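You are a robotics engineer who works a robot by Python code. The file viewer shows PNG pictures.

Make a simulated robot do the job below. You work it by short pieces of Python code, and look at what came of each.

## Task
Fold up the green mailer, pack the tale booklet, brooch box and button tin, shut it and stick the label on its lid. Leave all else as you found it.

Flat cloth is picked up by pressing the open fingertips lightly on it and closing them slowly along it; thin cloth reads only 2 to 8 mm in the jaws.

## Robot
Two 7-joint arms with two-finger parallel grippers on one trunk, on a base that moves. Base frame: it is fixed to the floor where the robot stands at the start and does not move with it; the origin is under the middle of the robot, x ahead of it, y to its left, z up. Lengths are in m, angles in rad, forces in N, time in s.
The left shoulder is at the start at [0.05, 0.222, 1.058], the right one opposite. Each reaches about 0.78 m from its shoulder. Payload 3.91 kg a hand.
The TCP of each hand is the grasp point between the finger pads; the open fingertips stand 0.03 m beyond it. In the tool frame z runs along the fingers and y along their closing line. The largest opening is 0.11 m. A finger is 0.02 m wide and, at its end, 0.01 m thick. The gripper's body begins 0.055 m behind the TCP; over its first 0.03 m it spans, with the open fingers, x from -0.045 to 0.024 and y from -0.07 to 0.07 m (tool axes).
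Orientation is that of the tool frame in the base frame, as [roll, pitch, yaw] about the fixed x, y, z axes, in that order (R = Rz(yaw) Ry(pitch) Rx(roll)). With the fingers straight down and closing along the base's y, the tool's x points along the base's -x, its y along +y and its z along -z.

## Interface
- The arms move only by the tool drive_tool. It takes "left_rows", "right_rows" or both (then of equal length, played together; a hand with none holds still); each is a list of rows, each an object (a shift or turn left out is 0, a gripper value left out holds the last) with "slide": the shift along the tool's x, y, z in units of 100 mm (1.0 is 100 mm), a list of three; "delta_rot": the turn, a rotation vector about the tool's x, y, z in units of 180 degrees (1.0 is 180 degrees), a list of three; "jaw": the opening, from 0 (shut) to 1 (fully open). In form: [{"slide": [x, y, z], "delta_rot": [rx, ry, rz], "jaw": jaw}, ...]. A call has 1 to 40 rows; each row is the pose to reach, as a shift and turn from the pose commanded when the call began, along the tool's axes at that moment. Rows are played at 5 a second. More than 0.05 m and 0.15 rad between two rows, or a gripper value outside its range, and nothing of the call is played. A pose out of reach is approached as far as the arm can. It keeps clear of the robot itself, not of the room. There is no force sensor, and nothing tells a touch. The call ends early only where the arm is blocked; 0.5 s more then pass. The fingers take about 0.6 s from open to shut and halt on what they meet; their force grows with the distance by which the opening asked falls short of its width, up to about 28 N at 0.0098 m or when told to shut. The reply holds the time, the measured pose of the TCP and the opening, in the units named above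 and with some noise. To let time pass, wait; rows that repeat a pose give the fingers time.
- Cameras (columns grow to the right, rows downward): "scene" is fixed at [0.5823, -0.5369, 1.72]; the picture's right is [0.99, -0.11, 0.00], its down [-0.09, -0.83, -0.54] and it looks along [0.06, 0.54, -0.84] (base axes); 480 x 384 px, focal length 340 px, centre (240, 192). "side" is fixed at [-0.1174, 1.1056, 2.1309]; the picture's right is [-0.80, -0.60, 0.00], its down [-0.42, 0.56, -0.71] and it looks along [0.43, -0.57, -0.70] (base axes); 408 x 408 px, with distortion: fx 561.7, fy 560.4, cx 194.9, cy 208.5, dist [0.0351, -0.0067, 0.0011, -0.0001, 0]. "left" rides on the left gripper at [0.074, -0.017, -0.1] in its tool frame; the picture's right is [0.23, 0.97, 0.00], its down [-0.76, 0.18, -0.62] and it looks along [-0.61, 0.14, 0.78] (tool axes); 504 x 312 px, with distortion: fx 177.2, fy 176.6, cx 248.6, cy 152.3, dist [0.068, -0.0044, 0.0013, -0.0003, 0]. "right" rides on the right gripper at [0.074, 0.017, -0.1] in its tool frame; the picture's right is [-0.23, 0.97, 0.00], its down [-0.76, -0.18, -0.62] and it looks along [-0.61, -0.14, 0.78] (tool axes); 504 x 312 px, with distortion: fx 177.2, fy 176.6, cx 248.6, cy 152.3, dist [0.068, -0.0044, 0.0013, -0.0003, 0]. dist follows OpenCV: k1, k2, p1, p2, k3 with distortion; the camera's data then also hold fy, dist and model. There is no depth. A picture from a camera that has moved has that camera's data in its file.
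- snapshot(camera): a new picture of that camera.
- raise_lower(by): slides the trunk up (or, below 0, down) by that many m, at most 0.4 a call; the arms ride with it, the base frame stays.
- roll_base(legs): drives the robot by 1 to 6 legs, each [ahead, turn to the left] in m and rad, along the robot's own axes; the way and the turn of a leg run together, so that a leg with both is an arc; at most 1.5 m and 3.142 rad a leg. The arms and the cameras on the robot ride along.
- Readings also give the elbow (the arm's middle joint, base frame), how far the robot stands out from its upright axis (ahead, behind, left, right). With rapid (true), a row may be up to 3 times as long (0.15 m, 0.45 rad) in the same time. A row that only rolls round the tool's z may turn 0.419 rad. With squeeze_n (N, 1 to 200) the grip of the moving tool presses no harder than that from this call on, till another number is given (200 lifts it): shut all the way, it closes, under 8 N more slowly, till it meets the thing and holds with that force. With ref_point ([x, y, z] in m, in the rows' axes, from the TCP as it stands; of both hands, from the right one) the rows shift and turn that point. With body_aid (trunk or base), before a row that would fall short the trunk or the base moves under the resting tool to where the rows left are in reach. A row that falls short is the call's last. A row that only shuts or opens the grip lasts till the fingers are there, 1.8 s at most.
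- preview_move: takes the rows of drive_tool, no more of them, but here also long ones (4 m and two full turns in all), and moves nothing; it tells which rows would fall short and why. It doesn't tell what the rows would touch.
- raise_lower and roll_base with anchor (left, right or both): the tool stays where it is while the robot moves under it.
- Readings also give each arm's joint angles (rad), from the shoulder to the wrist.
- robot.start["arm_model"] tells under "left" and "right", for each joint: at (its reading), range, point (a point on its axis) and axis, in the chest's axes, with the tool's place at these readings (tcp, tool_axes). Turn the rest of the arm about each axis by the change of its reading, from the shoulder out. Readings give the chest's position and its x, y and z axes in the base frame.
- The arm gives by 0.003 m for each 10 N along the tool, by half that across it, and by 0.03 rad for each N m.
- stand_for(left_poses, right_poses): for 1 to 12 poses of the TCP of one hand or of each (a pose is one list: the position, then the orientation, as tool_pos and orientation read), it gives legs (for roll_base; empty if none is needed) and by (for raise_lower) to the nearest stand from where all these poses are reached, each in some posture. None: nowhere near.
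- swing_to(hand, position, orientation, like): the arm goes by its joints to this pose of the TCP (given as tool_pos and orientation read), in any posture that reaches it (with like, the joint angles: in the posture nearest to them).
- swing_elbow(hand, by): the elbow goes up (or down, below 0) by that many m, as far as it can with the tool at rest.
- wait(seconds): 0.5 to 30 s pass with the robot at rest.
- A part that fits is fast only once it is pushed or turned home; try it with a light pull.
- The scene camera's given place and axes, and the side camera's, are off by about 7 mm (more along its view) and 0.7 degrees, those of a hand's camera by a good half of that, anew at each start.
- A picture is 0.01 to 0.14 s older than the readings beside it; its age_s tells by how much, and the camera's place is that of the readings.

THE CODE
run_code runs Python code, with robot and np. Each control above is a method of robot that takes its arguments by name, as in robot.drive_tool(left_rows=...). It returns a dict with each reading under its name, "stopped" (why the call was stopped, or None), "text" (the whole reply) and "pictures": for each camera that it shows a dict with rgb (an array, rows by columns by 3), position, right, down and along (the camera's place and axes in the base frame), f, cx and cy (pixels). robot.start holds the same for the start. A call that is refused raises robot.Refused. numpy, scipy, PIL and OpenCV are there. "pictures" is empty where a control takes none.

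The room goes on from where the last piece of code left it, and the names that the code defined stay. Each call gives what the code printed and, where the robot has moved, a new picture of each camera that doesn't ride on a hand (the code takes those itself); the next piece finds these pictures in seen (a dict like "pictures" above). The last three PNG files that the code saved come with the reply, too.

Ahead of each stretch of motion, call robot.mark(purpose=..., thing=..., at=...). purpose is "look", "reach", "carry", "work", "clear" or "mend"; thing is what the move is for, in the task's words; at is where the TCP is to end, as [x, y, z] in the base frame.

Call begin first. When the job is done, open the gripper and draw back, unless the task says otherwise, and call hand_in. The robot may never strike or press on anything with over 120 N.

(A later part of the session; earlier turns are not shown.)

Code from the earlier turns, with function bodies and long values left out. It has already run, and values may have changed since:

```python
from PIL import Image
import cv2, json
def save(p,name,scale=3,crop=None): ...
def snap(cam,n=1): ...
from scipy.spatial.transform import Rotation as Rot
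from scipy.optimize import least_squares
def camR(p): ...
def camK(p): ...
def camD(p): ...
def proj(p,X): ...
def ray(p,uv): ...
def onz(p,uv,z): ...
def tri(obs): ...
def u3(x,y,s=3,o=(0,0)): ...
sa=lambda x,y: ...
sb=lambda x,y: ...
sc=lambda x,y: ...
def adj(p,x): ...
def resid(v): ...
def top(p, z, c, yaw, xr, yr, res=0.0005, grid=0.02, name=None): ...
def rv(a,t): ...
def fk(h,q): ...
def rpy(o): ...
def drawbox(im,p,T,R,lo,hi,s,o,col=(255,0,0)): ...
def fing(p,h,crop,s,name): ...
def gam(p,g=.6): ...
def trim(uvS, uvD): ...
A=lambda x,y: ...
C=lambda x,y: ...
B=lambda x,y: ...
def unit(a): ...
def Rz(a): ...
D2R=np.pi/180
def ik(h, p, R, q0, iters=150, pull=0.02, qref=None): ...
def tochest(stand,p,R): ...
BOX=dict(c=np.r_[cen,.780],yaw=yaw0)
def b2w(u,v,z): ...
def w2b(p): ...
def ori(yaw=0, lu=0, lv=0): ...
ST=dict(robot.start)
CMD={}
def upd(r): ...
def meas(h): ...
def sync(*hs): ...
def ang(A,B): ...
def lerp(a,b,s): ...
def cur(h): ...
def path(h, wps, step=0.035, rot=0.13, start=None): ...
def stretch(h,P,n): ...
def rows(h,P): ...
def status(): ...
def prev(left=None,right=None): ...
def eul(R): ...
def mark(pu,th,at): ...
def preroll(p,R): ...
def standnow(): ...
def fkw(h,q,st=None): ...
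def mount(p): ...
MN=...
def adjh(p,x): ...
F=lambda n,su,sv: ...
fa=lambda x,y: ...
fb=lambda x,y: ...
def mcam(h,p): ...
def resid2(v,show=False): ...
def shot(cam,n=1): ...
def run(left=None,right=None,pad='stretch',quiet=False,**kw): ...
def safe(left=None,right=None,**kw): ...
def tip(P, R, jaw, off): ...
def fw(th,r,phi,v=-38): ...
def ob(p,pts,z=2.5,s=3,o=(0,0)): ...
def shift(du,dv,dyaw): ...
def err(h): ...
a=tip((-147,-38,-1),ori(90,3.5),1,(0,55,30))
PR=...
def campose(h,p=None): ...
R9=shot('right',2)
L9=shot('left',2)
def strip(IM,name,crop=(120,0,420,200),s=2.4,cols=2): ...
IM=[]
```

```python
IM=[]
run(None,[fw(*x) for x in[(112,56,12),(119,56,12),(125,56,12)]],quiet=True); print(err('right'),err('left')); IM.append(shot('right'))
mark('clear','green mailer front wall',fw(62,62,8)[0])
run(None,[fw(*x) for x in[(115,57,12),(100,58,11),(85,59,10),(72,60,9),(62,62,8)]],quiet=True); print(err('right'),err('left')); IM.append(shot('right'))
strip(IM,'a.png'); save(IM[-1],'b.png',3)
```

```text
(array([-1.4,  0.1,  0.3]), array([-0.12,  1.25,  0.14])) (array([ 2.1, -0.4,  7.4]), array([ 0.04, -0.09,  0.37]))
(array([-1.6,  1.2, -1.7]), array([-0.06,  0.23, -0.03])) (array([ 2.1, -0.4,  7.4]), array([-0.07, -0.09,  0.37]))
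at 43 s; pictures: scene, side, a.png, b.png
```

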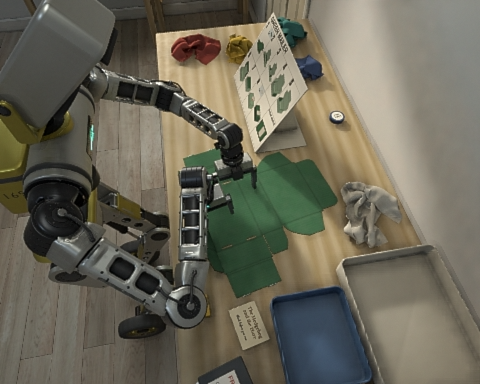

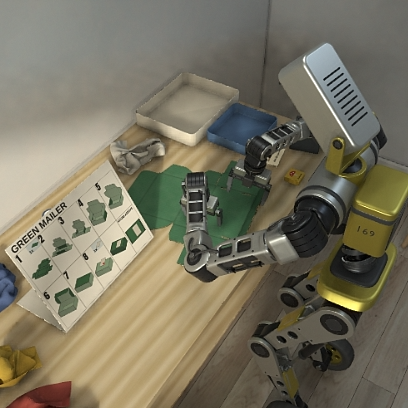

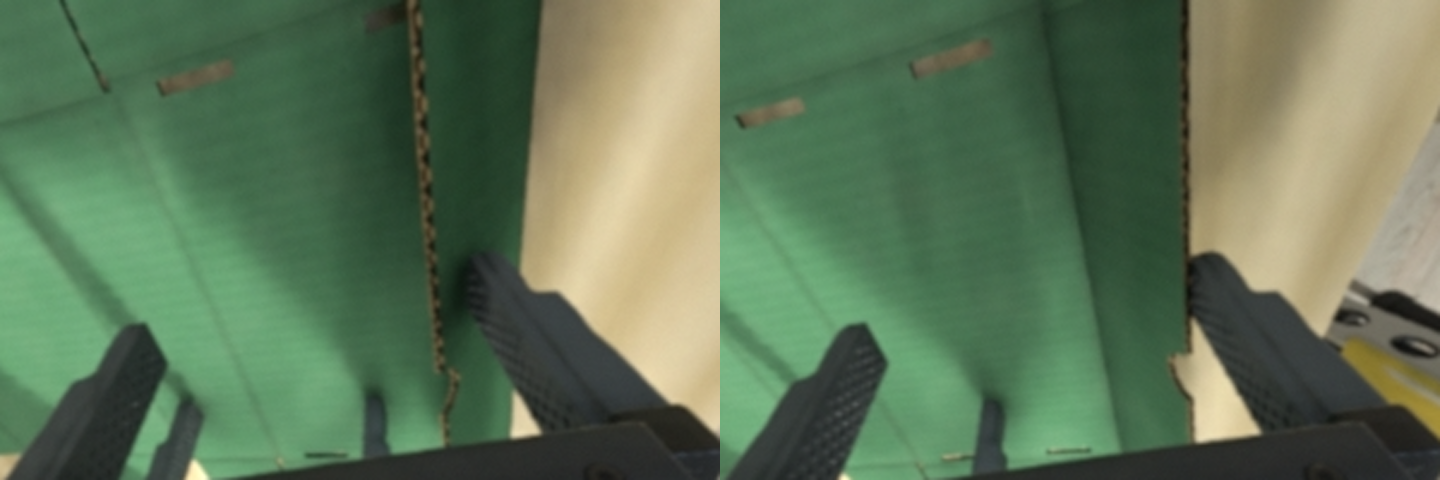

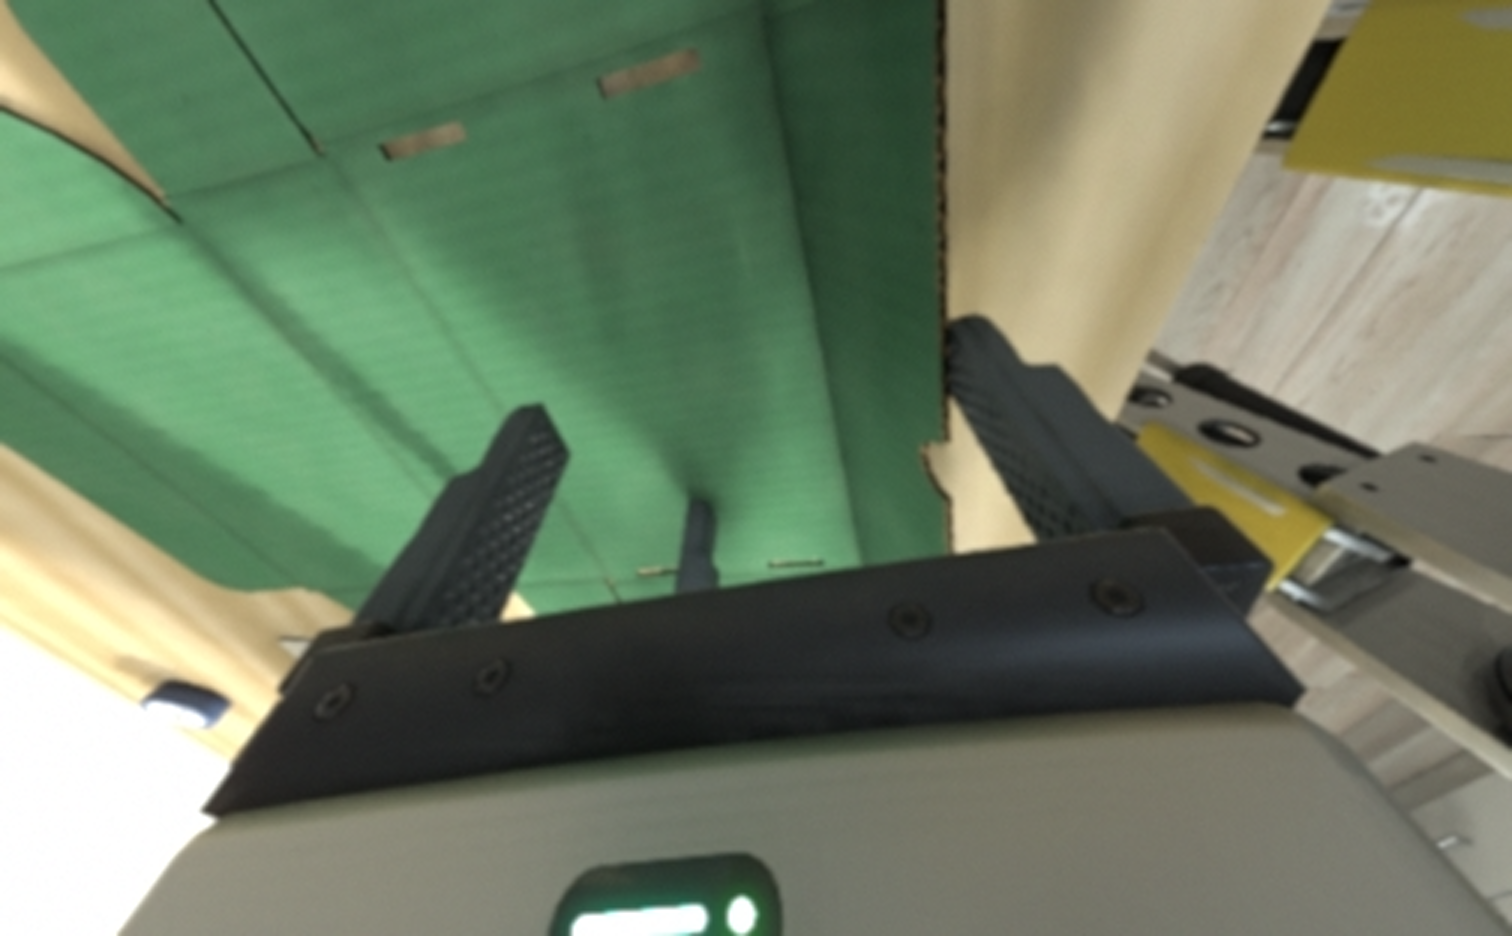

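```python
run(None,[fw(*x) for x in[(52,64,7),(44,66,6)]],quiet=True); print(err('right'),err('left'))
R10=shot('right',2); L10=shot('left',2); save(R10,'a.png',3); save(L10,'b.png',3)
```

```text
(array([-1.1,  1. , -0.7]), array([-0.17,  0.24, -0.03])) (array([ 2.1, -0.4,  7.4]), array([-0.07, -0.09,  0.37]))
at 44 s; pictures: scene, side, a.png, b.png
```

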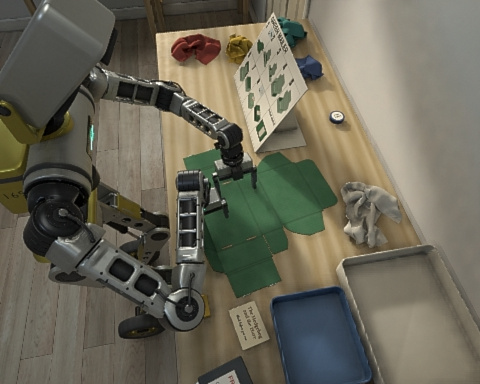

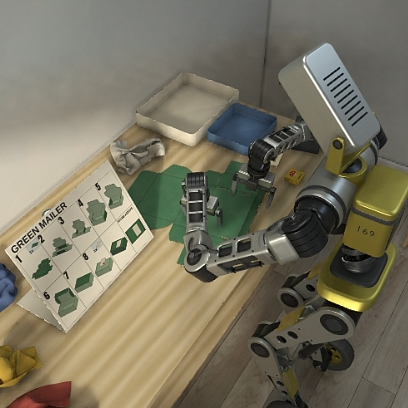

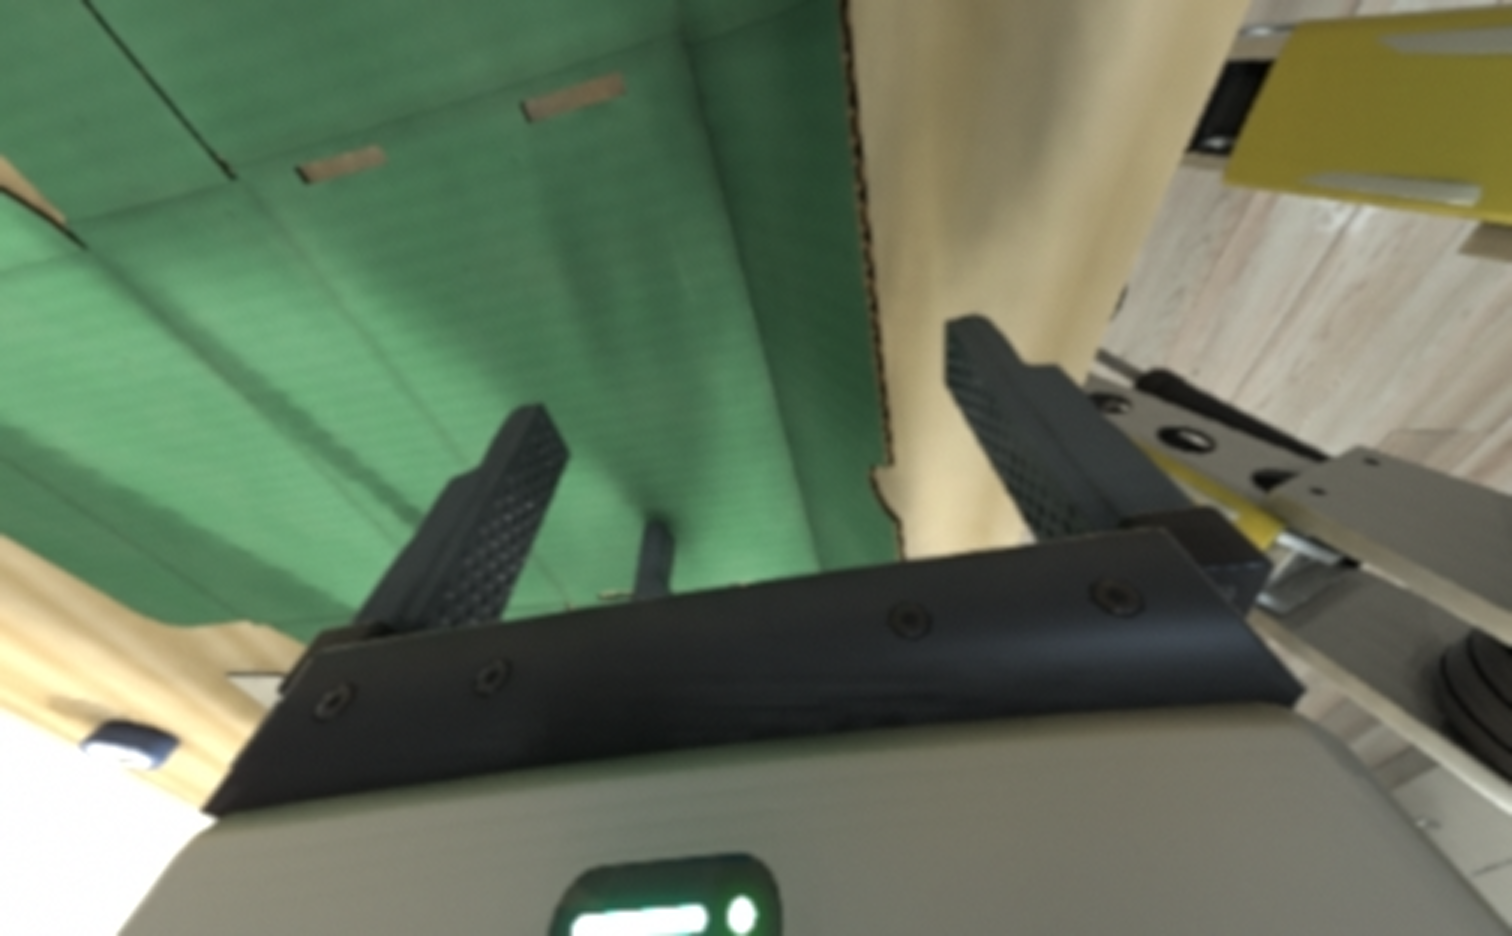

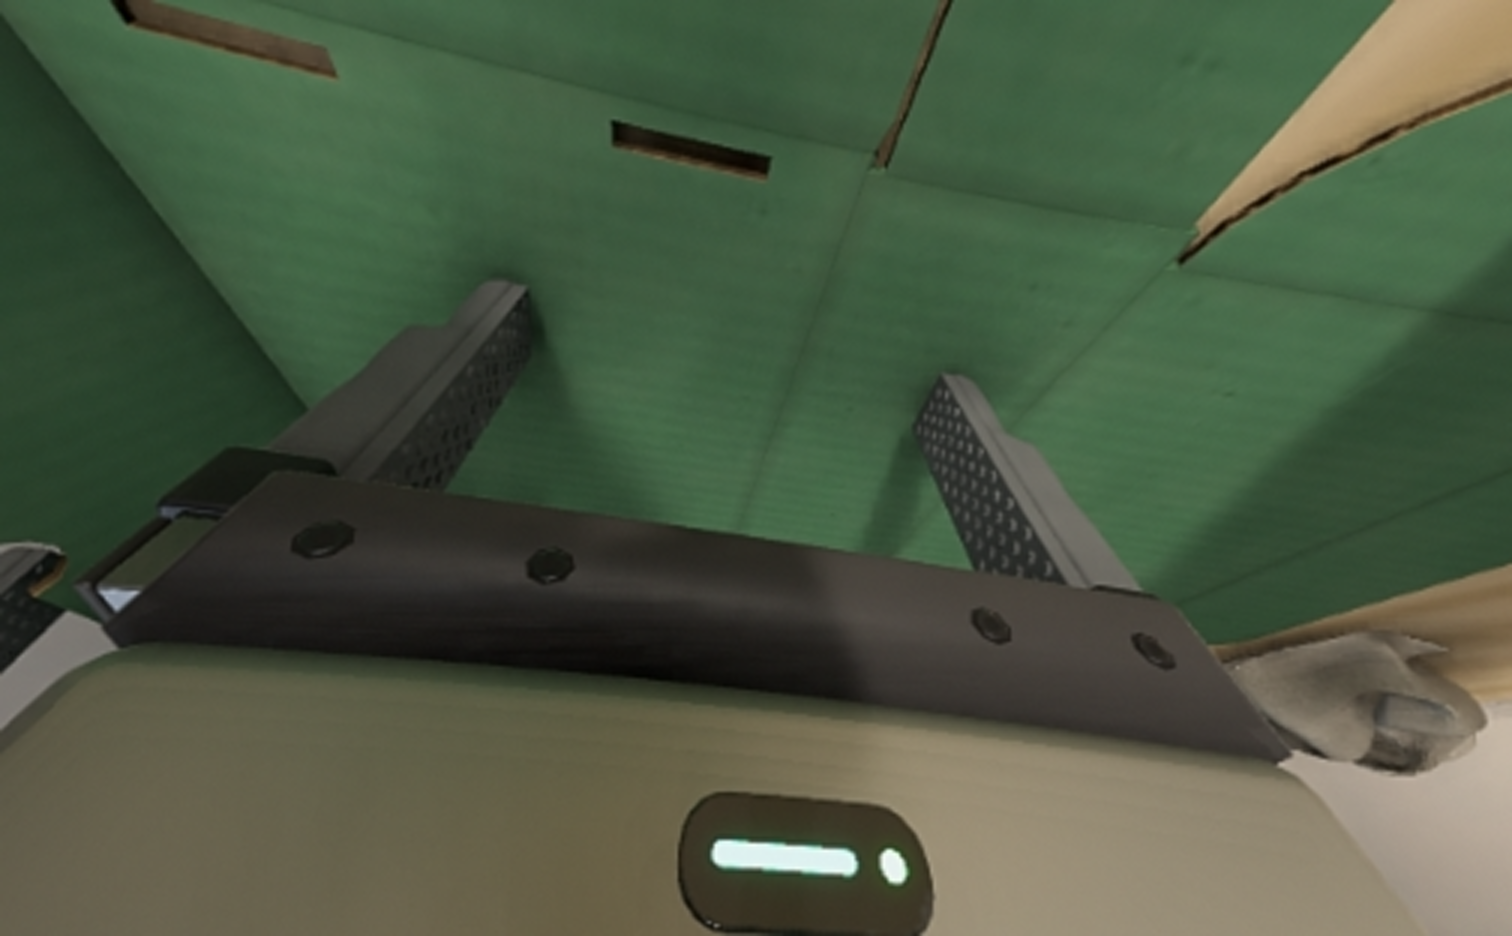

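```python
BOX['c'][2]=.7798
HZ=1.5
PAN={'base':(None,None,[(-73.5,-115),(73.5,-115),(73.5,115),(-73.5,115)])}
PAN['front']=('base',((-73.5,0),(0,1,0)),[(-73.5,-112.5),(-144,-112.5),(-144,-11),(-133.5,0),(-144,11),(-144,112.5),(-73.5,112.5)])
PAN['back']=('base',((73.5,0),(0,-1,0)),[(73.5,-112.5),(145.5,-112.5),(145.5,112.5),(73.5,112.5)])
PAN['lid']=('back',((145.5,0),(0,-1,0)),[(145.5,-105.5),(289,-105.5),(289,105.5),(145.5,105.5)])
PAN['tuck']=('lid',((289,0),(0,-1,0)),[(289,-100.5),(338,-99),(349,-94),(354,-83),(354,83),(349,94),(338,99),(289,100.5)])
for s,n in((1,'L'),(-1,'R')):
    ax=(s,0,0); m=lambda P:[(a,s*b) for a,b in P]
    PAN['eF'+n]=('front',((0,s*112.5),ax),m([(-76.5,112.5),(-77,181),(-126.6,181),(-139,158),(-142,112.5)]))
    PAN['eB'+n]=('back',((0,s*112.5),ax),m([(76.5,112.5),(77,181),(126.6,181),(139,158),(142,112.5)]))
    PAN['side'+n]=('base',((0,s*115),ax),m([(-75,115),(-75,186.3),(75,186.3),(75,115)]))
    PAN['strip'+n]=('side'+n,((0,s*186.3),ax),m([(-71,186.3),(-71,193),(71,193),(71,186.3)]))
    PAN['in'+n]=('strip'+n,((0,s*193),ax),m([(-70.5,193),(-67.7,261.2),(67.7,261.2),(70.5,193)]))
    PAN['w'+n]=('lid',((0,s*105.5),ax),m([(147,105.5),(153,124),(172,145),(209.4,166),(260,165.5),(281,105.5)]))
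ANG={k:0. for k in PAN if k!='base'}
def ptf(k,A=None):
    A=A or ANG
    if k=='base': return np.eye(3),np.zeros(3)
    par,(pt,ax),_=PAN[k]; R,t=ptf(par,A); o=np.r_[pt,HZ]; Rk=rv(np.array(ax,float),A[k]*D2R)
    return R@Rk,t+R@(o-Rk@o)
def pp(k,u,v,n=0,A=None): R,t=ptf(k,A); return R@np.array([u,v,HZ+n])+t   # box point of a panel point; n>0 is the inner face's side
def wire(p,name=None,s=3,crop=None,A=None,n=0,only=None):
    im=p['rgb']; o=np.array(crop[:2]) if crop else np.zeros(2)
    if crop: im=im[crop[1]:crop[3],crop[0]:crop[2]]
    im=cv2.resize(np.ascontiguousarray(im),None,fx=s,fy=s,interpolation=cv2.INTER_CUBIC)
    for k in only or PAN:
        V=np.array([b2w(*pp(k,a,b,n,A)) for a,b in PAN[k][2]]); V=np.vstack([V,V[:1]])
        for a,b in zip(V[:-1],V[1:]):
            Q=np.linspace(a,b,14); c=(Q-p['position'])@camR(p).T; ok=(c[:,2]>.01)&(np.hypot(c[:,0],c[:,1])<2.2*c[:,2])
            uv=(proj(p,Q)-o+.5)*s-.5
            for i in range(13):
                if ok[i] and ok[i+1]: cv2.line(im,tuple(np.int32(uv[i].round())),tuple(np.int32(uv[i+1].round())),(255,60,60),1,cv2.LINE_AA)
    if name: Image.fromarray(im).save(name)
    return im
def fit(obs,free,pose=False,apply=True):
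    # obs: (pic,uv,panel,(u,v)[,(u2,v2)]) a point, or any point on a line
    global BOX
    B0=dict(c=BOX['c'].copy(),yaw=BOX['yaw'])
    def f(x):
        A=dict(ANG); A.update(zip(free,x[:len(free)])); r=[]
        BOX['c']=B0['c'].copy(); BOX['yaw']=B0['yaw']
        if pose: shift(*x[len(free):])
        for o in obs:
            p,uv,k=o[:3]; a=b2w(*pp(k,*o[3],A=A))
            if len(o)==4: r+=list(proj(p,a)[0]-uv)
            else:
                b=b2w(*pp(k,*o[4],A=A)); nn=unit(np.cross(a-p['position'],b-p['position'])); r.append(ray(p,uv)[0]@nn*p['f'])
        r+=list((x[:len(free)]-np.array([ANG[k] for k in free]))*.003)
        return np.array(r)
    s=least_squares(f,np.r_[[ANG[k] for k in free],np.zeros(3*pose)]); f(s.x)
    print(dict(zip(free,np.round(s.x,1))),'pose',np.round(s.x[len(free):],2),'res',np.round(s.fun[:len(s.fun)-len(free)],1))
    if apply: ANG.update(zip(free,s.x))
    else: BOX.update(B0)
ANG['front']=60
E=((-144,-100),(-144,100))
fit([(R10,u3(575,98),'base',(-39,-108.8,1.5)),(R10,u3(341,164),'base',(39,-108.8,1.5)),(L10,u3(691,150),'base',(39,108.8,1.5)),(L10,u3(226,38),'base',(-39,108.8,1.5)),(R10,u3(847,50),'front')+E,(R10,u3(884,420),'front')+E],['front'],pose=True)
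fit([(IM[0],u3(412,10,2.4,(120,0)),'front')+E,(IM[0],u3(440,360,2.4,(120,0)),'front')+E],['front'],apply=False)
wire(R10,'a.png'); wire(shot('scene',2),'b.png',7,(150,130,350,320));
```

```text
{'front': np.float64(57.8)} pose [4.98 0.41 0.94] res [-0.8  0.5 -1.5 -0.5  1.   2.3 -1.7 -1.4  0.4 -0.5]
{'front': np.float64(120.0)} pose [] res [ 1.2 -1.5]
at 44 s; pictures: a.png, b.png
```

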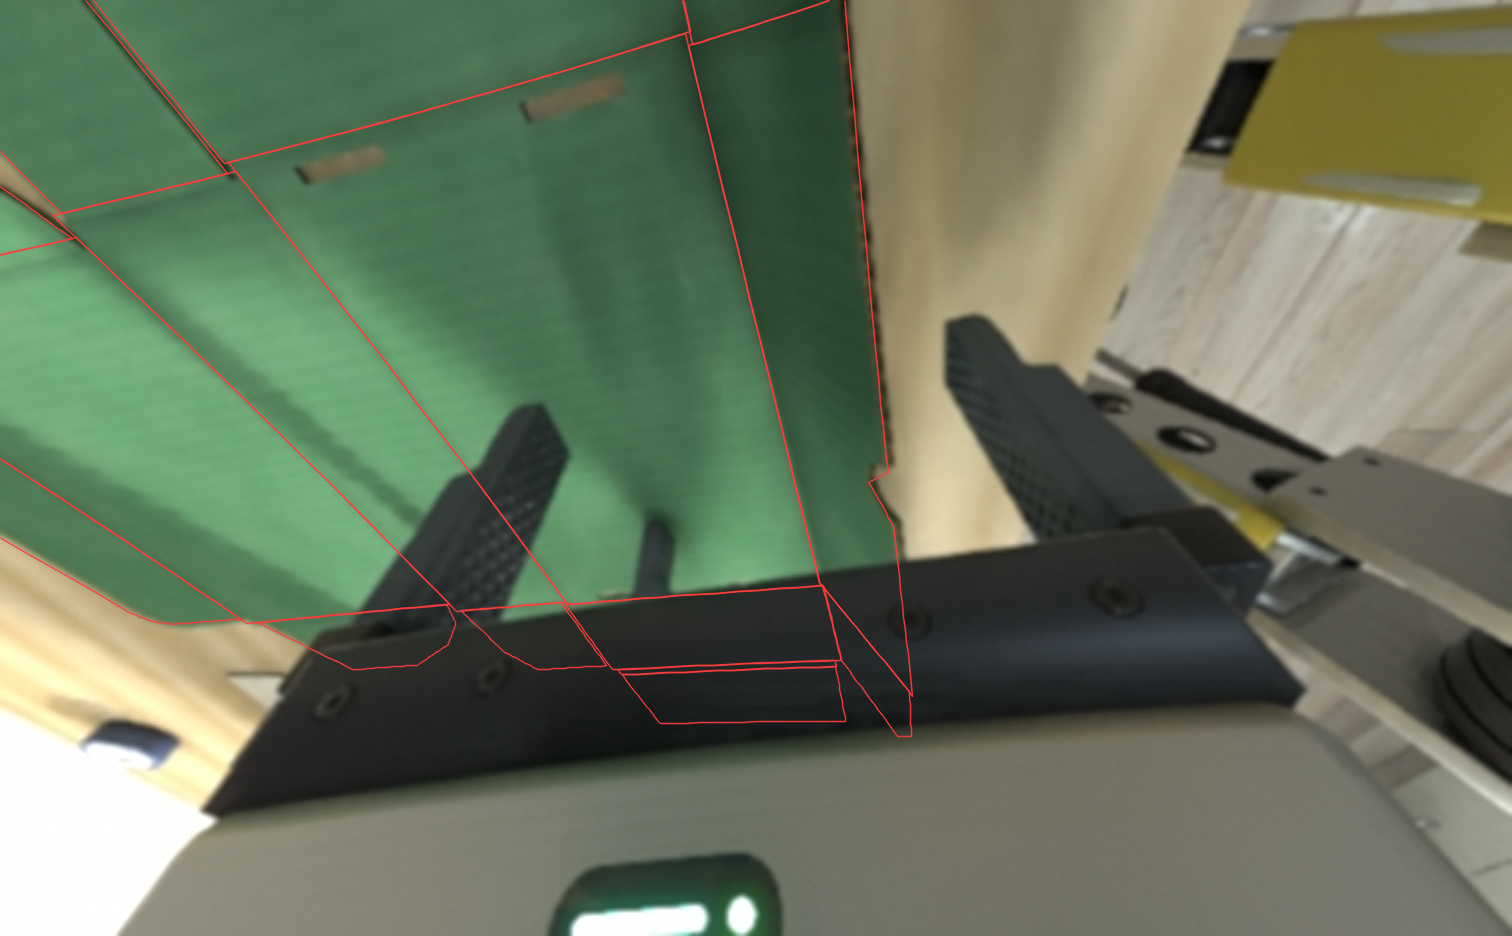

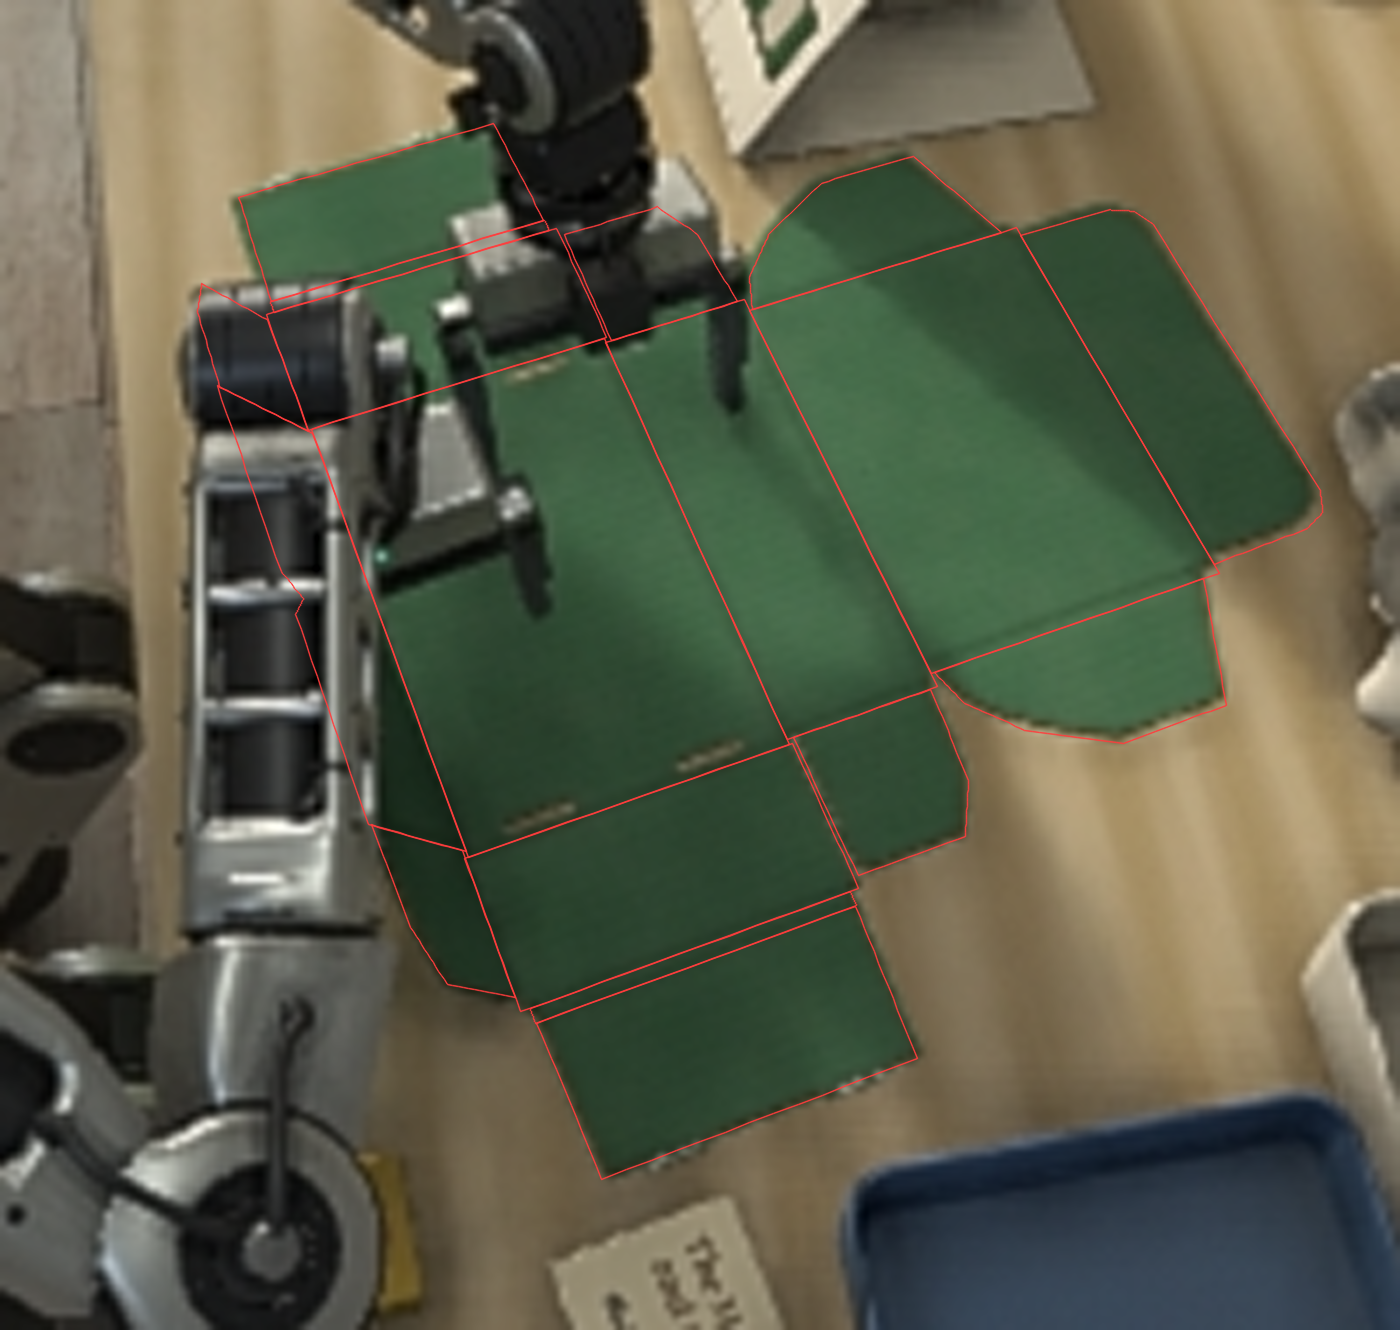

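```python
RH=ori(-90,0,-15)
mark('reach','green mailer base',b2w(78,58,28))
PL=path('left',[(meas('left')[0]+[0,0,.006],None,None,.012),(b2w(78,58,41),RH,1,.02),(b2w(78,58,27.5),None,None,.007)])
PR=path('right',[fw(50,66,7,-34)])
safe(PL,PR)
mark('work','green mailer front wall',fw(156,54,12,-32)[0])
PR=[fw(t,r_,ph,-32) for t,r_,ph in[(60,64,8),(74,62,9),(88,60.5,10),(102,59,11),(116,57.5,12),(129,56,12),(140,55,12),(149,54.5,12),(156,54,12)]]
safe(None,PR); A1=shot('right')
mark('clear','green mailer front wall',fw(76,60,8,-32)[0])
run(None,[fw(t,r_,ph,-32) for t,r_,ph in[(146,55,12),(132,56,12),(117,57,11),(102,58,10),(88,59,9),(74,60,8)]])
A2=shot('right'); save(A1,'a.png',2); save(A2,'b.png',2)
```

```text
left box [80.2 57.6 34.9] err [ 2.2 -0.4  7.4] rot [-0.1 -0.   0.1] w 0.1098 q [ 0.93  0.27 -1.1   1.42  1.04 -1.46 -0.46]
right box [-67.  -34.8  87.1] err [-0.8 -0.8 -0.5] rot [-0.1  0.1 -0.1] w 0.11 q [ 0.94  0.62 -1.21  2.17  1.   -1.77 -0.35]
t 45.5 base [0.1923, 0.0076, 0.097] chest [0.1909, 0.0095, 1.1401]
left box [80.2 57.6 34.9] err [ 2.2 -0.4  7.4] rot [-0.1 -0.1  0.2] w 0.1098 q [ 0.93  0.27 -1.1   1.42  1.04 -1.46 -0.46]
right box [ 21.  -31.5  73.1] err [-1.7  0.5  7.5] rot [-0.   1.9  0.3] w 0.1099 q [ 1.    0.51 -1.22  1.84  0.96 -1.65 -0.55]
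t 47.8 base [0.1924, 0.0076, 0.097] chest [0.1893, 0.0096, 1.1392]
left box [80.2 57.6 34.9] err [ 2.2 -0.4  7.4] rot [-0.  -0.   0.1] w 0.1098 q [ 0.93  0.27 -1.1   1.42  1.03 -1.46 -0.45]
right box [-43.2 -33.3  96.1] err [-2.  -1.3 -0. ] rot [-0.   0.3  0.2] w 0.1098 q [ 0.97  0.59 -1.19  2.1   1.02 -1.77 -0.4 ]
t 50.4 base [0.1924, 0.0076, 0.097] chest [0.1907, 0.0092, 1.1387]
at 50 s; pictures: scene, side, a.png, b.png
```

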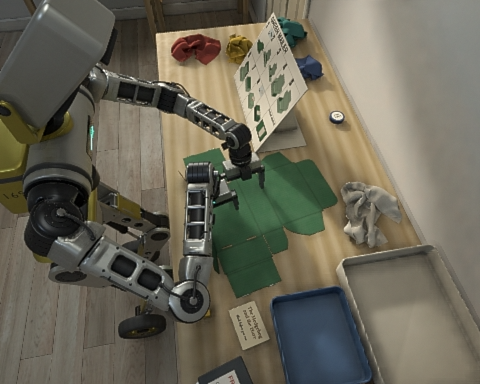

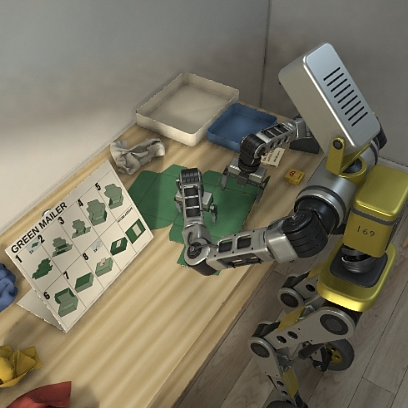

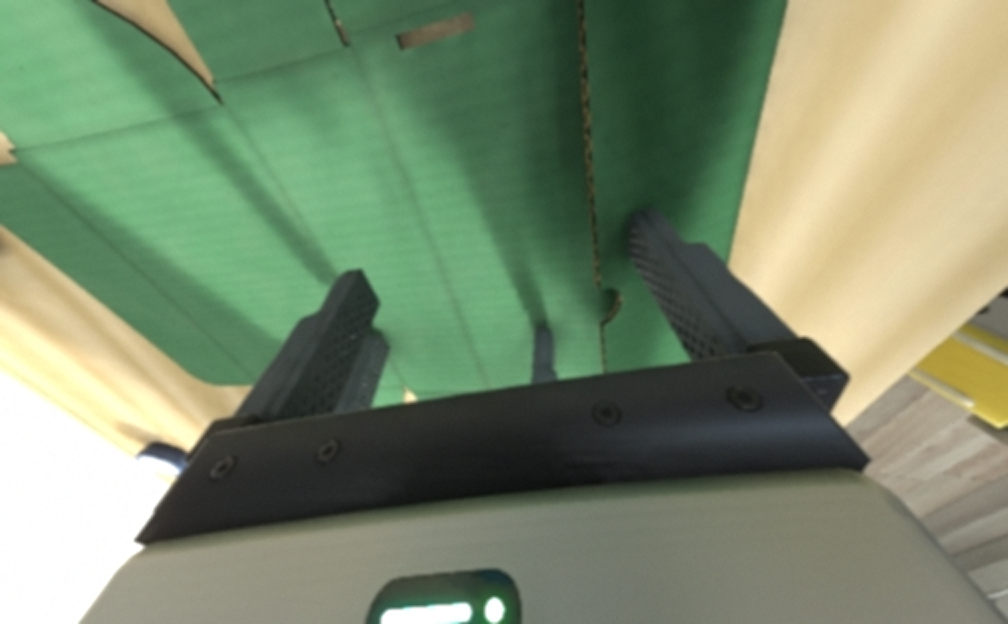

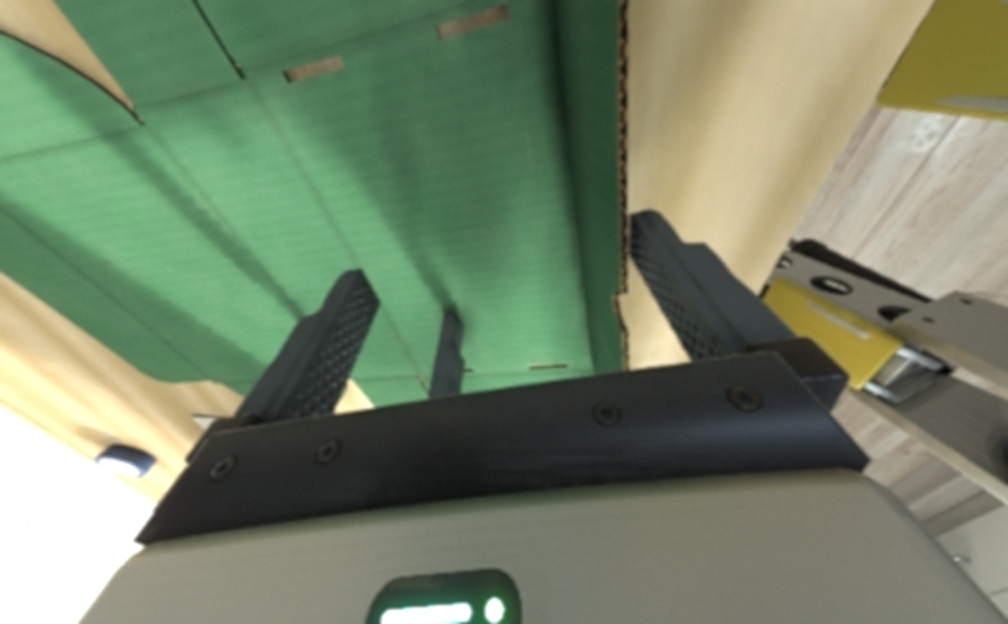

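```python
L11=shot('left',2)
fit([(A2,u3(474,21,2),'base',(-39,-108.8,1.5)),(A2,u3(313,69,2),'base',(39,-108.8,1.5)),(A2,u3(547,366,2),'base',(-39,108.8,1.5)),(A2,u3(623,20,2),'front')+E,(A2,u3(622,280,2),'front')+E],['front'],pose=True)
fit([(A1,u3(581,10,2),'front')+E,(A1,u3(598,280,2),'front')+E],['front'],apply=False)
wire(L11,'a.png',3); wire(shot('side',2),'b.png',8,(120,150,290,285));
```

```text
{'front': np.float64(77.8)} pose [-0.79  0.19  0.41] res [ 0.   0.3 -0.2 -0.5  0.2  0.4 -0.2  0.3]
{'front': np.float64(151.3)} pose [] res [ 0.4 -0.5]
at 50 s; pictures: a.png, b.png
```

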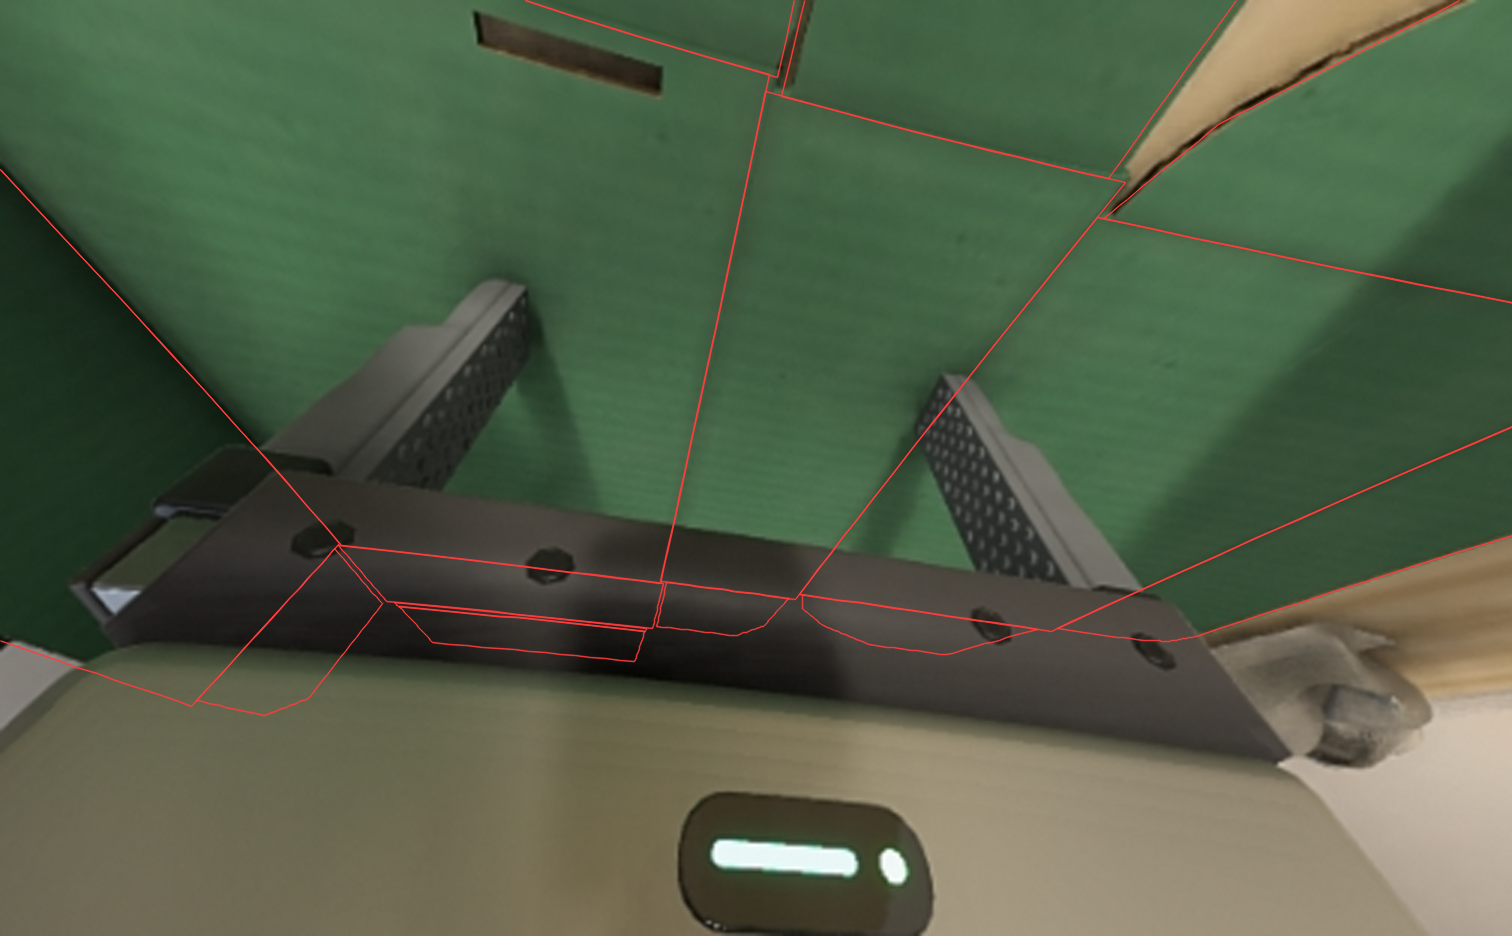

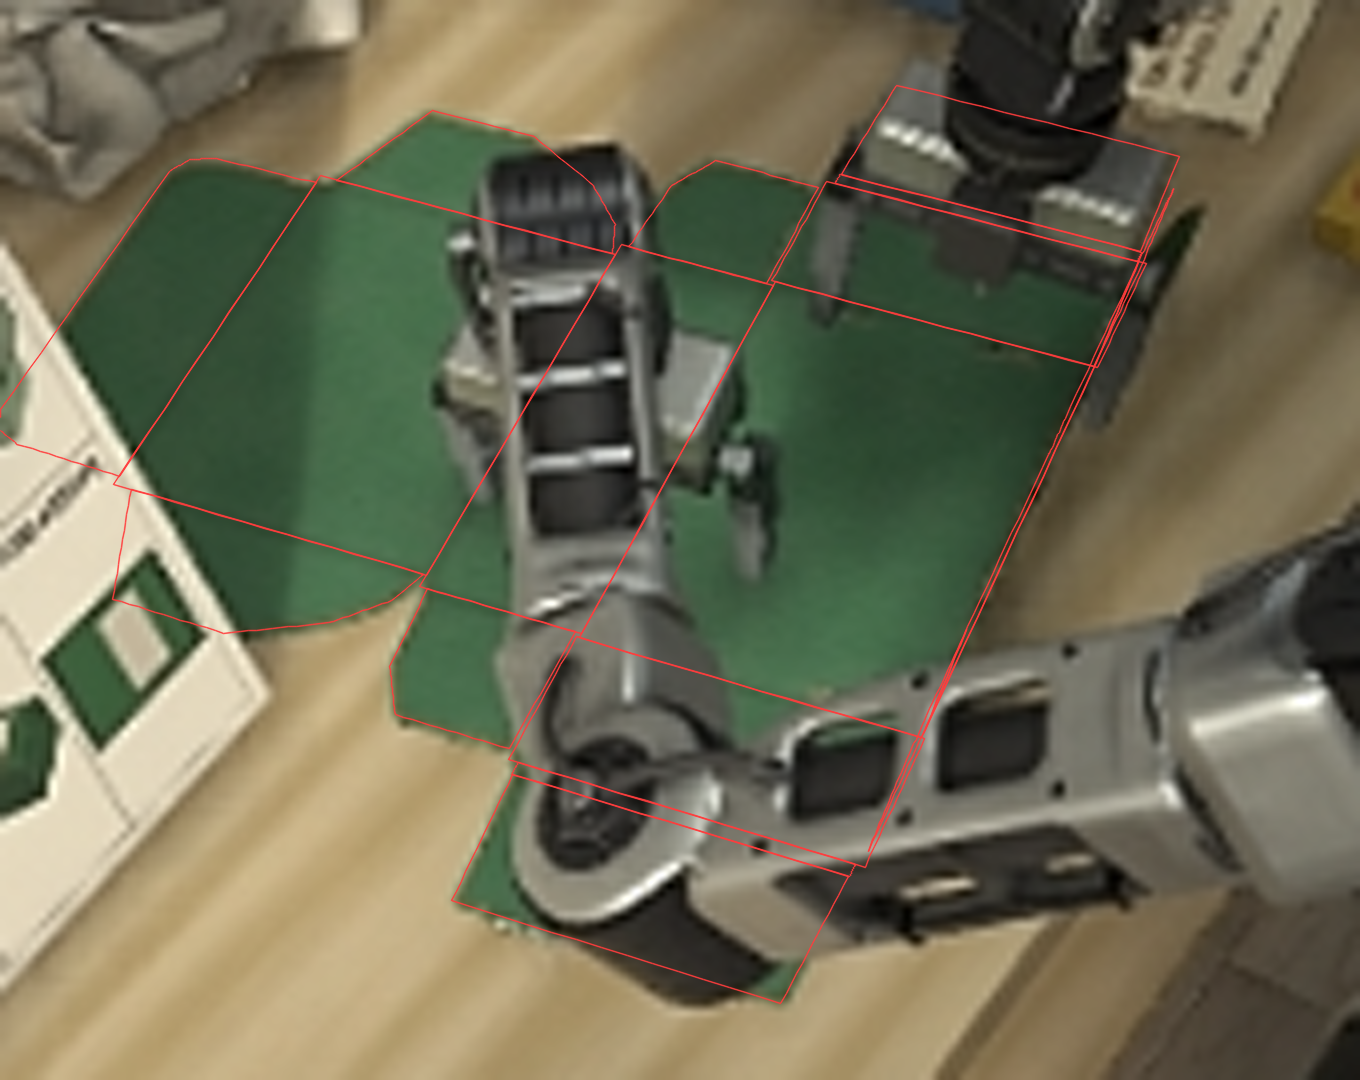

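```python
e=tip((-13,-32,8.5),ori(90,10),1,(0,55,30))
mark('work','green mailer front wall',e[0])
PR=[fw(t,r_,ph,-32) for t,r_,ph in[(88,62,9),(104,62,10),(120,62,10),(135,62,10),(148,61.5,10),(159,61,10),(168,61,10)]]+[e]
safe(None,PR); A1=shot('right')
mark('clear','green mailer front wall',fw(80,62,8,-32)[0])
run(None,[fw(t,r_,ph,-32) for t,r_,ph in[(160,61,10),(145,61,10),(128,61,10),(111,61,9),(95,61,8),(80,62,8)]])
A2=shot('right'); save(A1,'a.png',2); save(A2,'b.png',2)
```

```text
left box [81.3 56.9 34.9] err [ 2.1 -0.3  7.4] rot [-0.2 -0.1  0.2] w 0.1096 q [ 0.93  0.27 -1.1   1.41  1.04 -1.46 -0.46]
right box [ 34.  -32.3  57.7] err [-1.9 -0.3 10.1] rot [0.1 2.6 0.3] w 0.11 q [ 1.    0.47 -1.22  1.72  0.97 -1.63 -0.62]
t 52.5 base [0.1924, 0.0077, 0.097] chest [0.1887, 0.0096, 1.1387]
left box [81.3 56.8 34.9] err [ 2.1 -0.4  7.4] rot [-0.  -0.   0.1] w 0.1096 q [ 0.93  0.27 -1.1   1.42  1.03 -1.46 -0.45]
right box [-36.6 -31.9  98.5] err [-1.2  0.1 -1.2] rot [ 0.   0.2 -0.1] w 0.1097 q [ 0.98  0.58 -1.18  2.08  1.02 -1.78 -0.42]
t 54.3 base [0.1924, 0.0076, 0.097] chest [0.191, 0.0094, 1.1392]
at 54 s; pictures: scene, side, a.png, b.png
```

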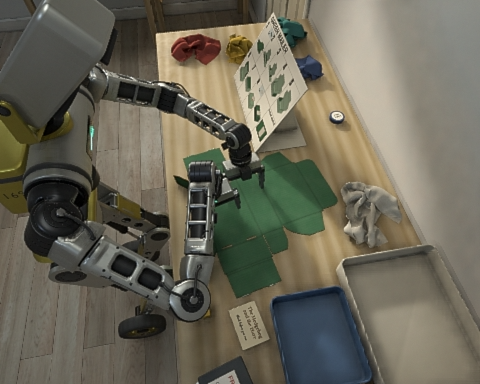

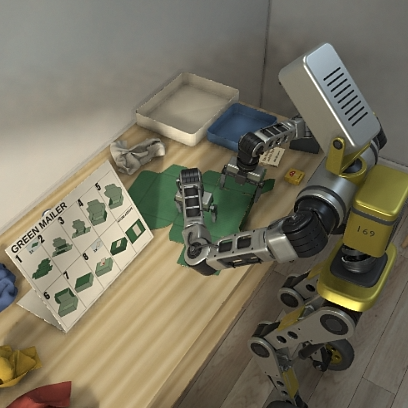

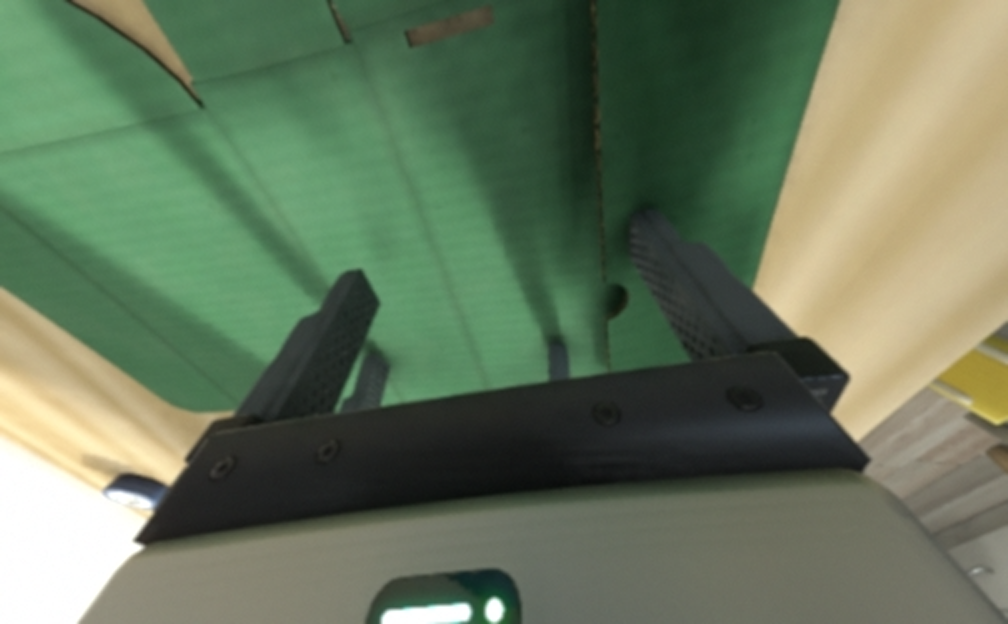

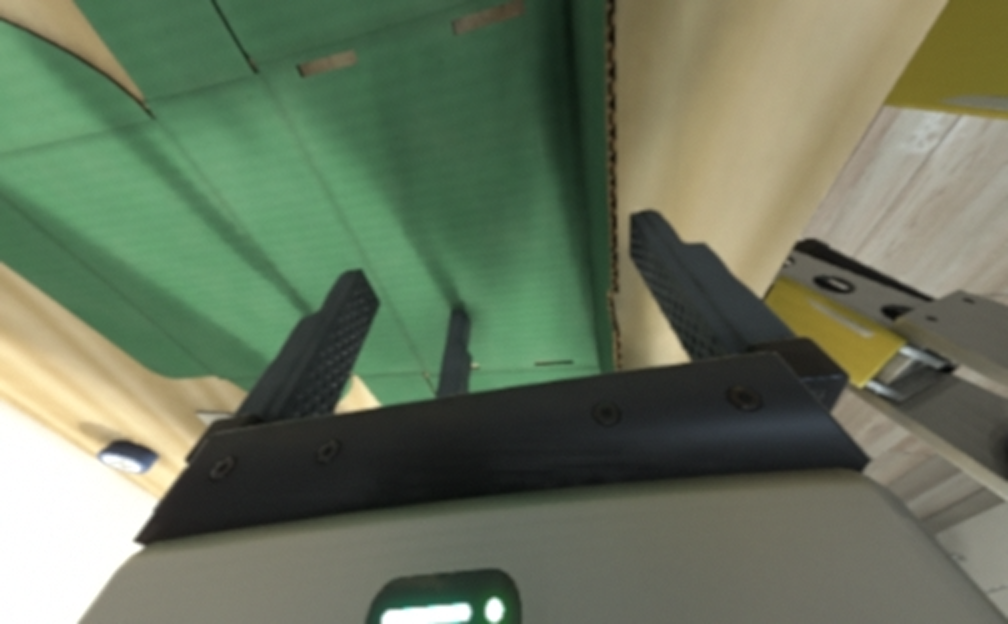

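```python
fit([(A2,u3(488,17,2),'base',(-39,-108.8,1.5)),(A2,u3(327,64,2),'base',(39,-108.8,1.5)),(A2,u3(553,362,2),'base',(-39,108.8,1.5)),(A2,u3(610,20,2),'front')+E,(A2,u3(614,280,2),'front')+E],['front'],pose=True)
S2=shot('scene',3); D2=shot('side',3)
wire(S2,'a.png',9,(160,135,300,300)); wire(D2,'b.png',10,(170,150,300,285)); save(shot('left',1),'c.png',2)
```

```text
{'front': np.float64(84.5)} pose [0.49 0.01 0.23] res [ 0.   0.1 -0.2 -0.2  0.2  0.4 -0.   0. ]
at 54 s; pictures: a.png, b.png, c.png
```

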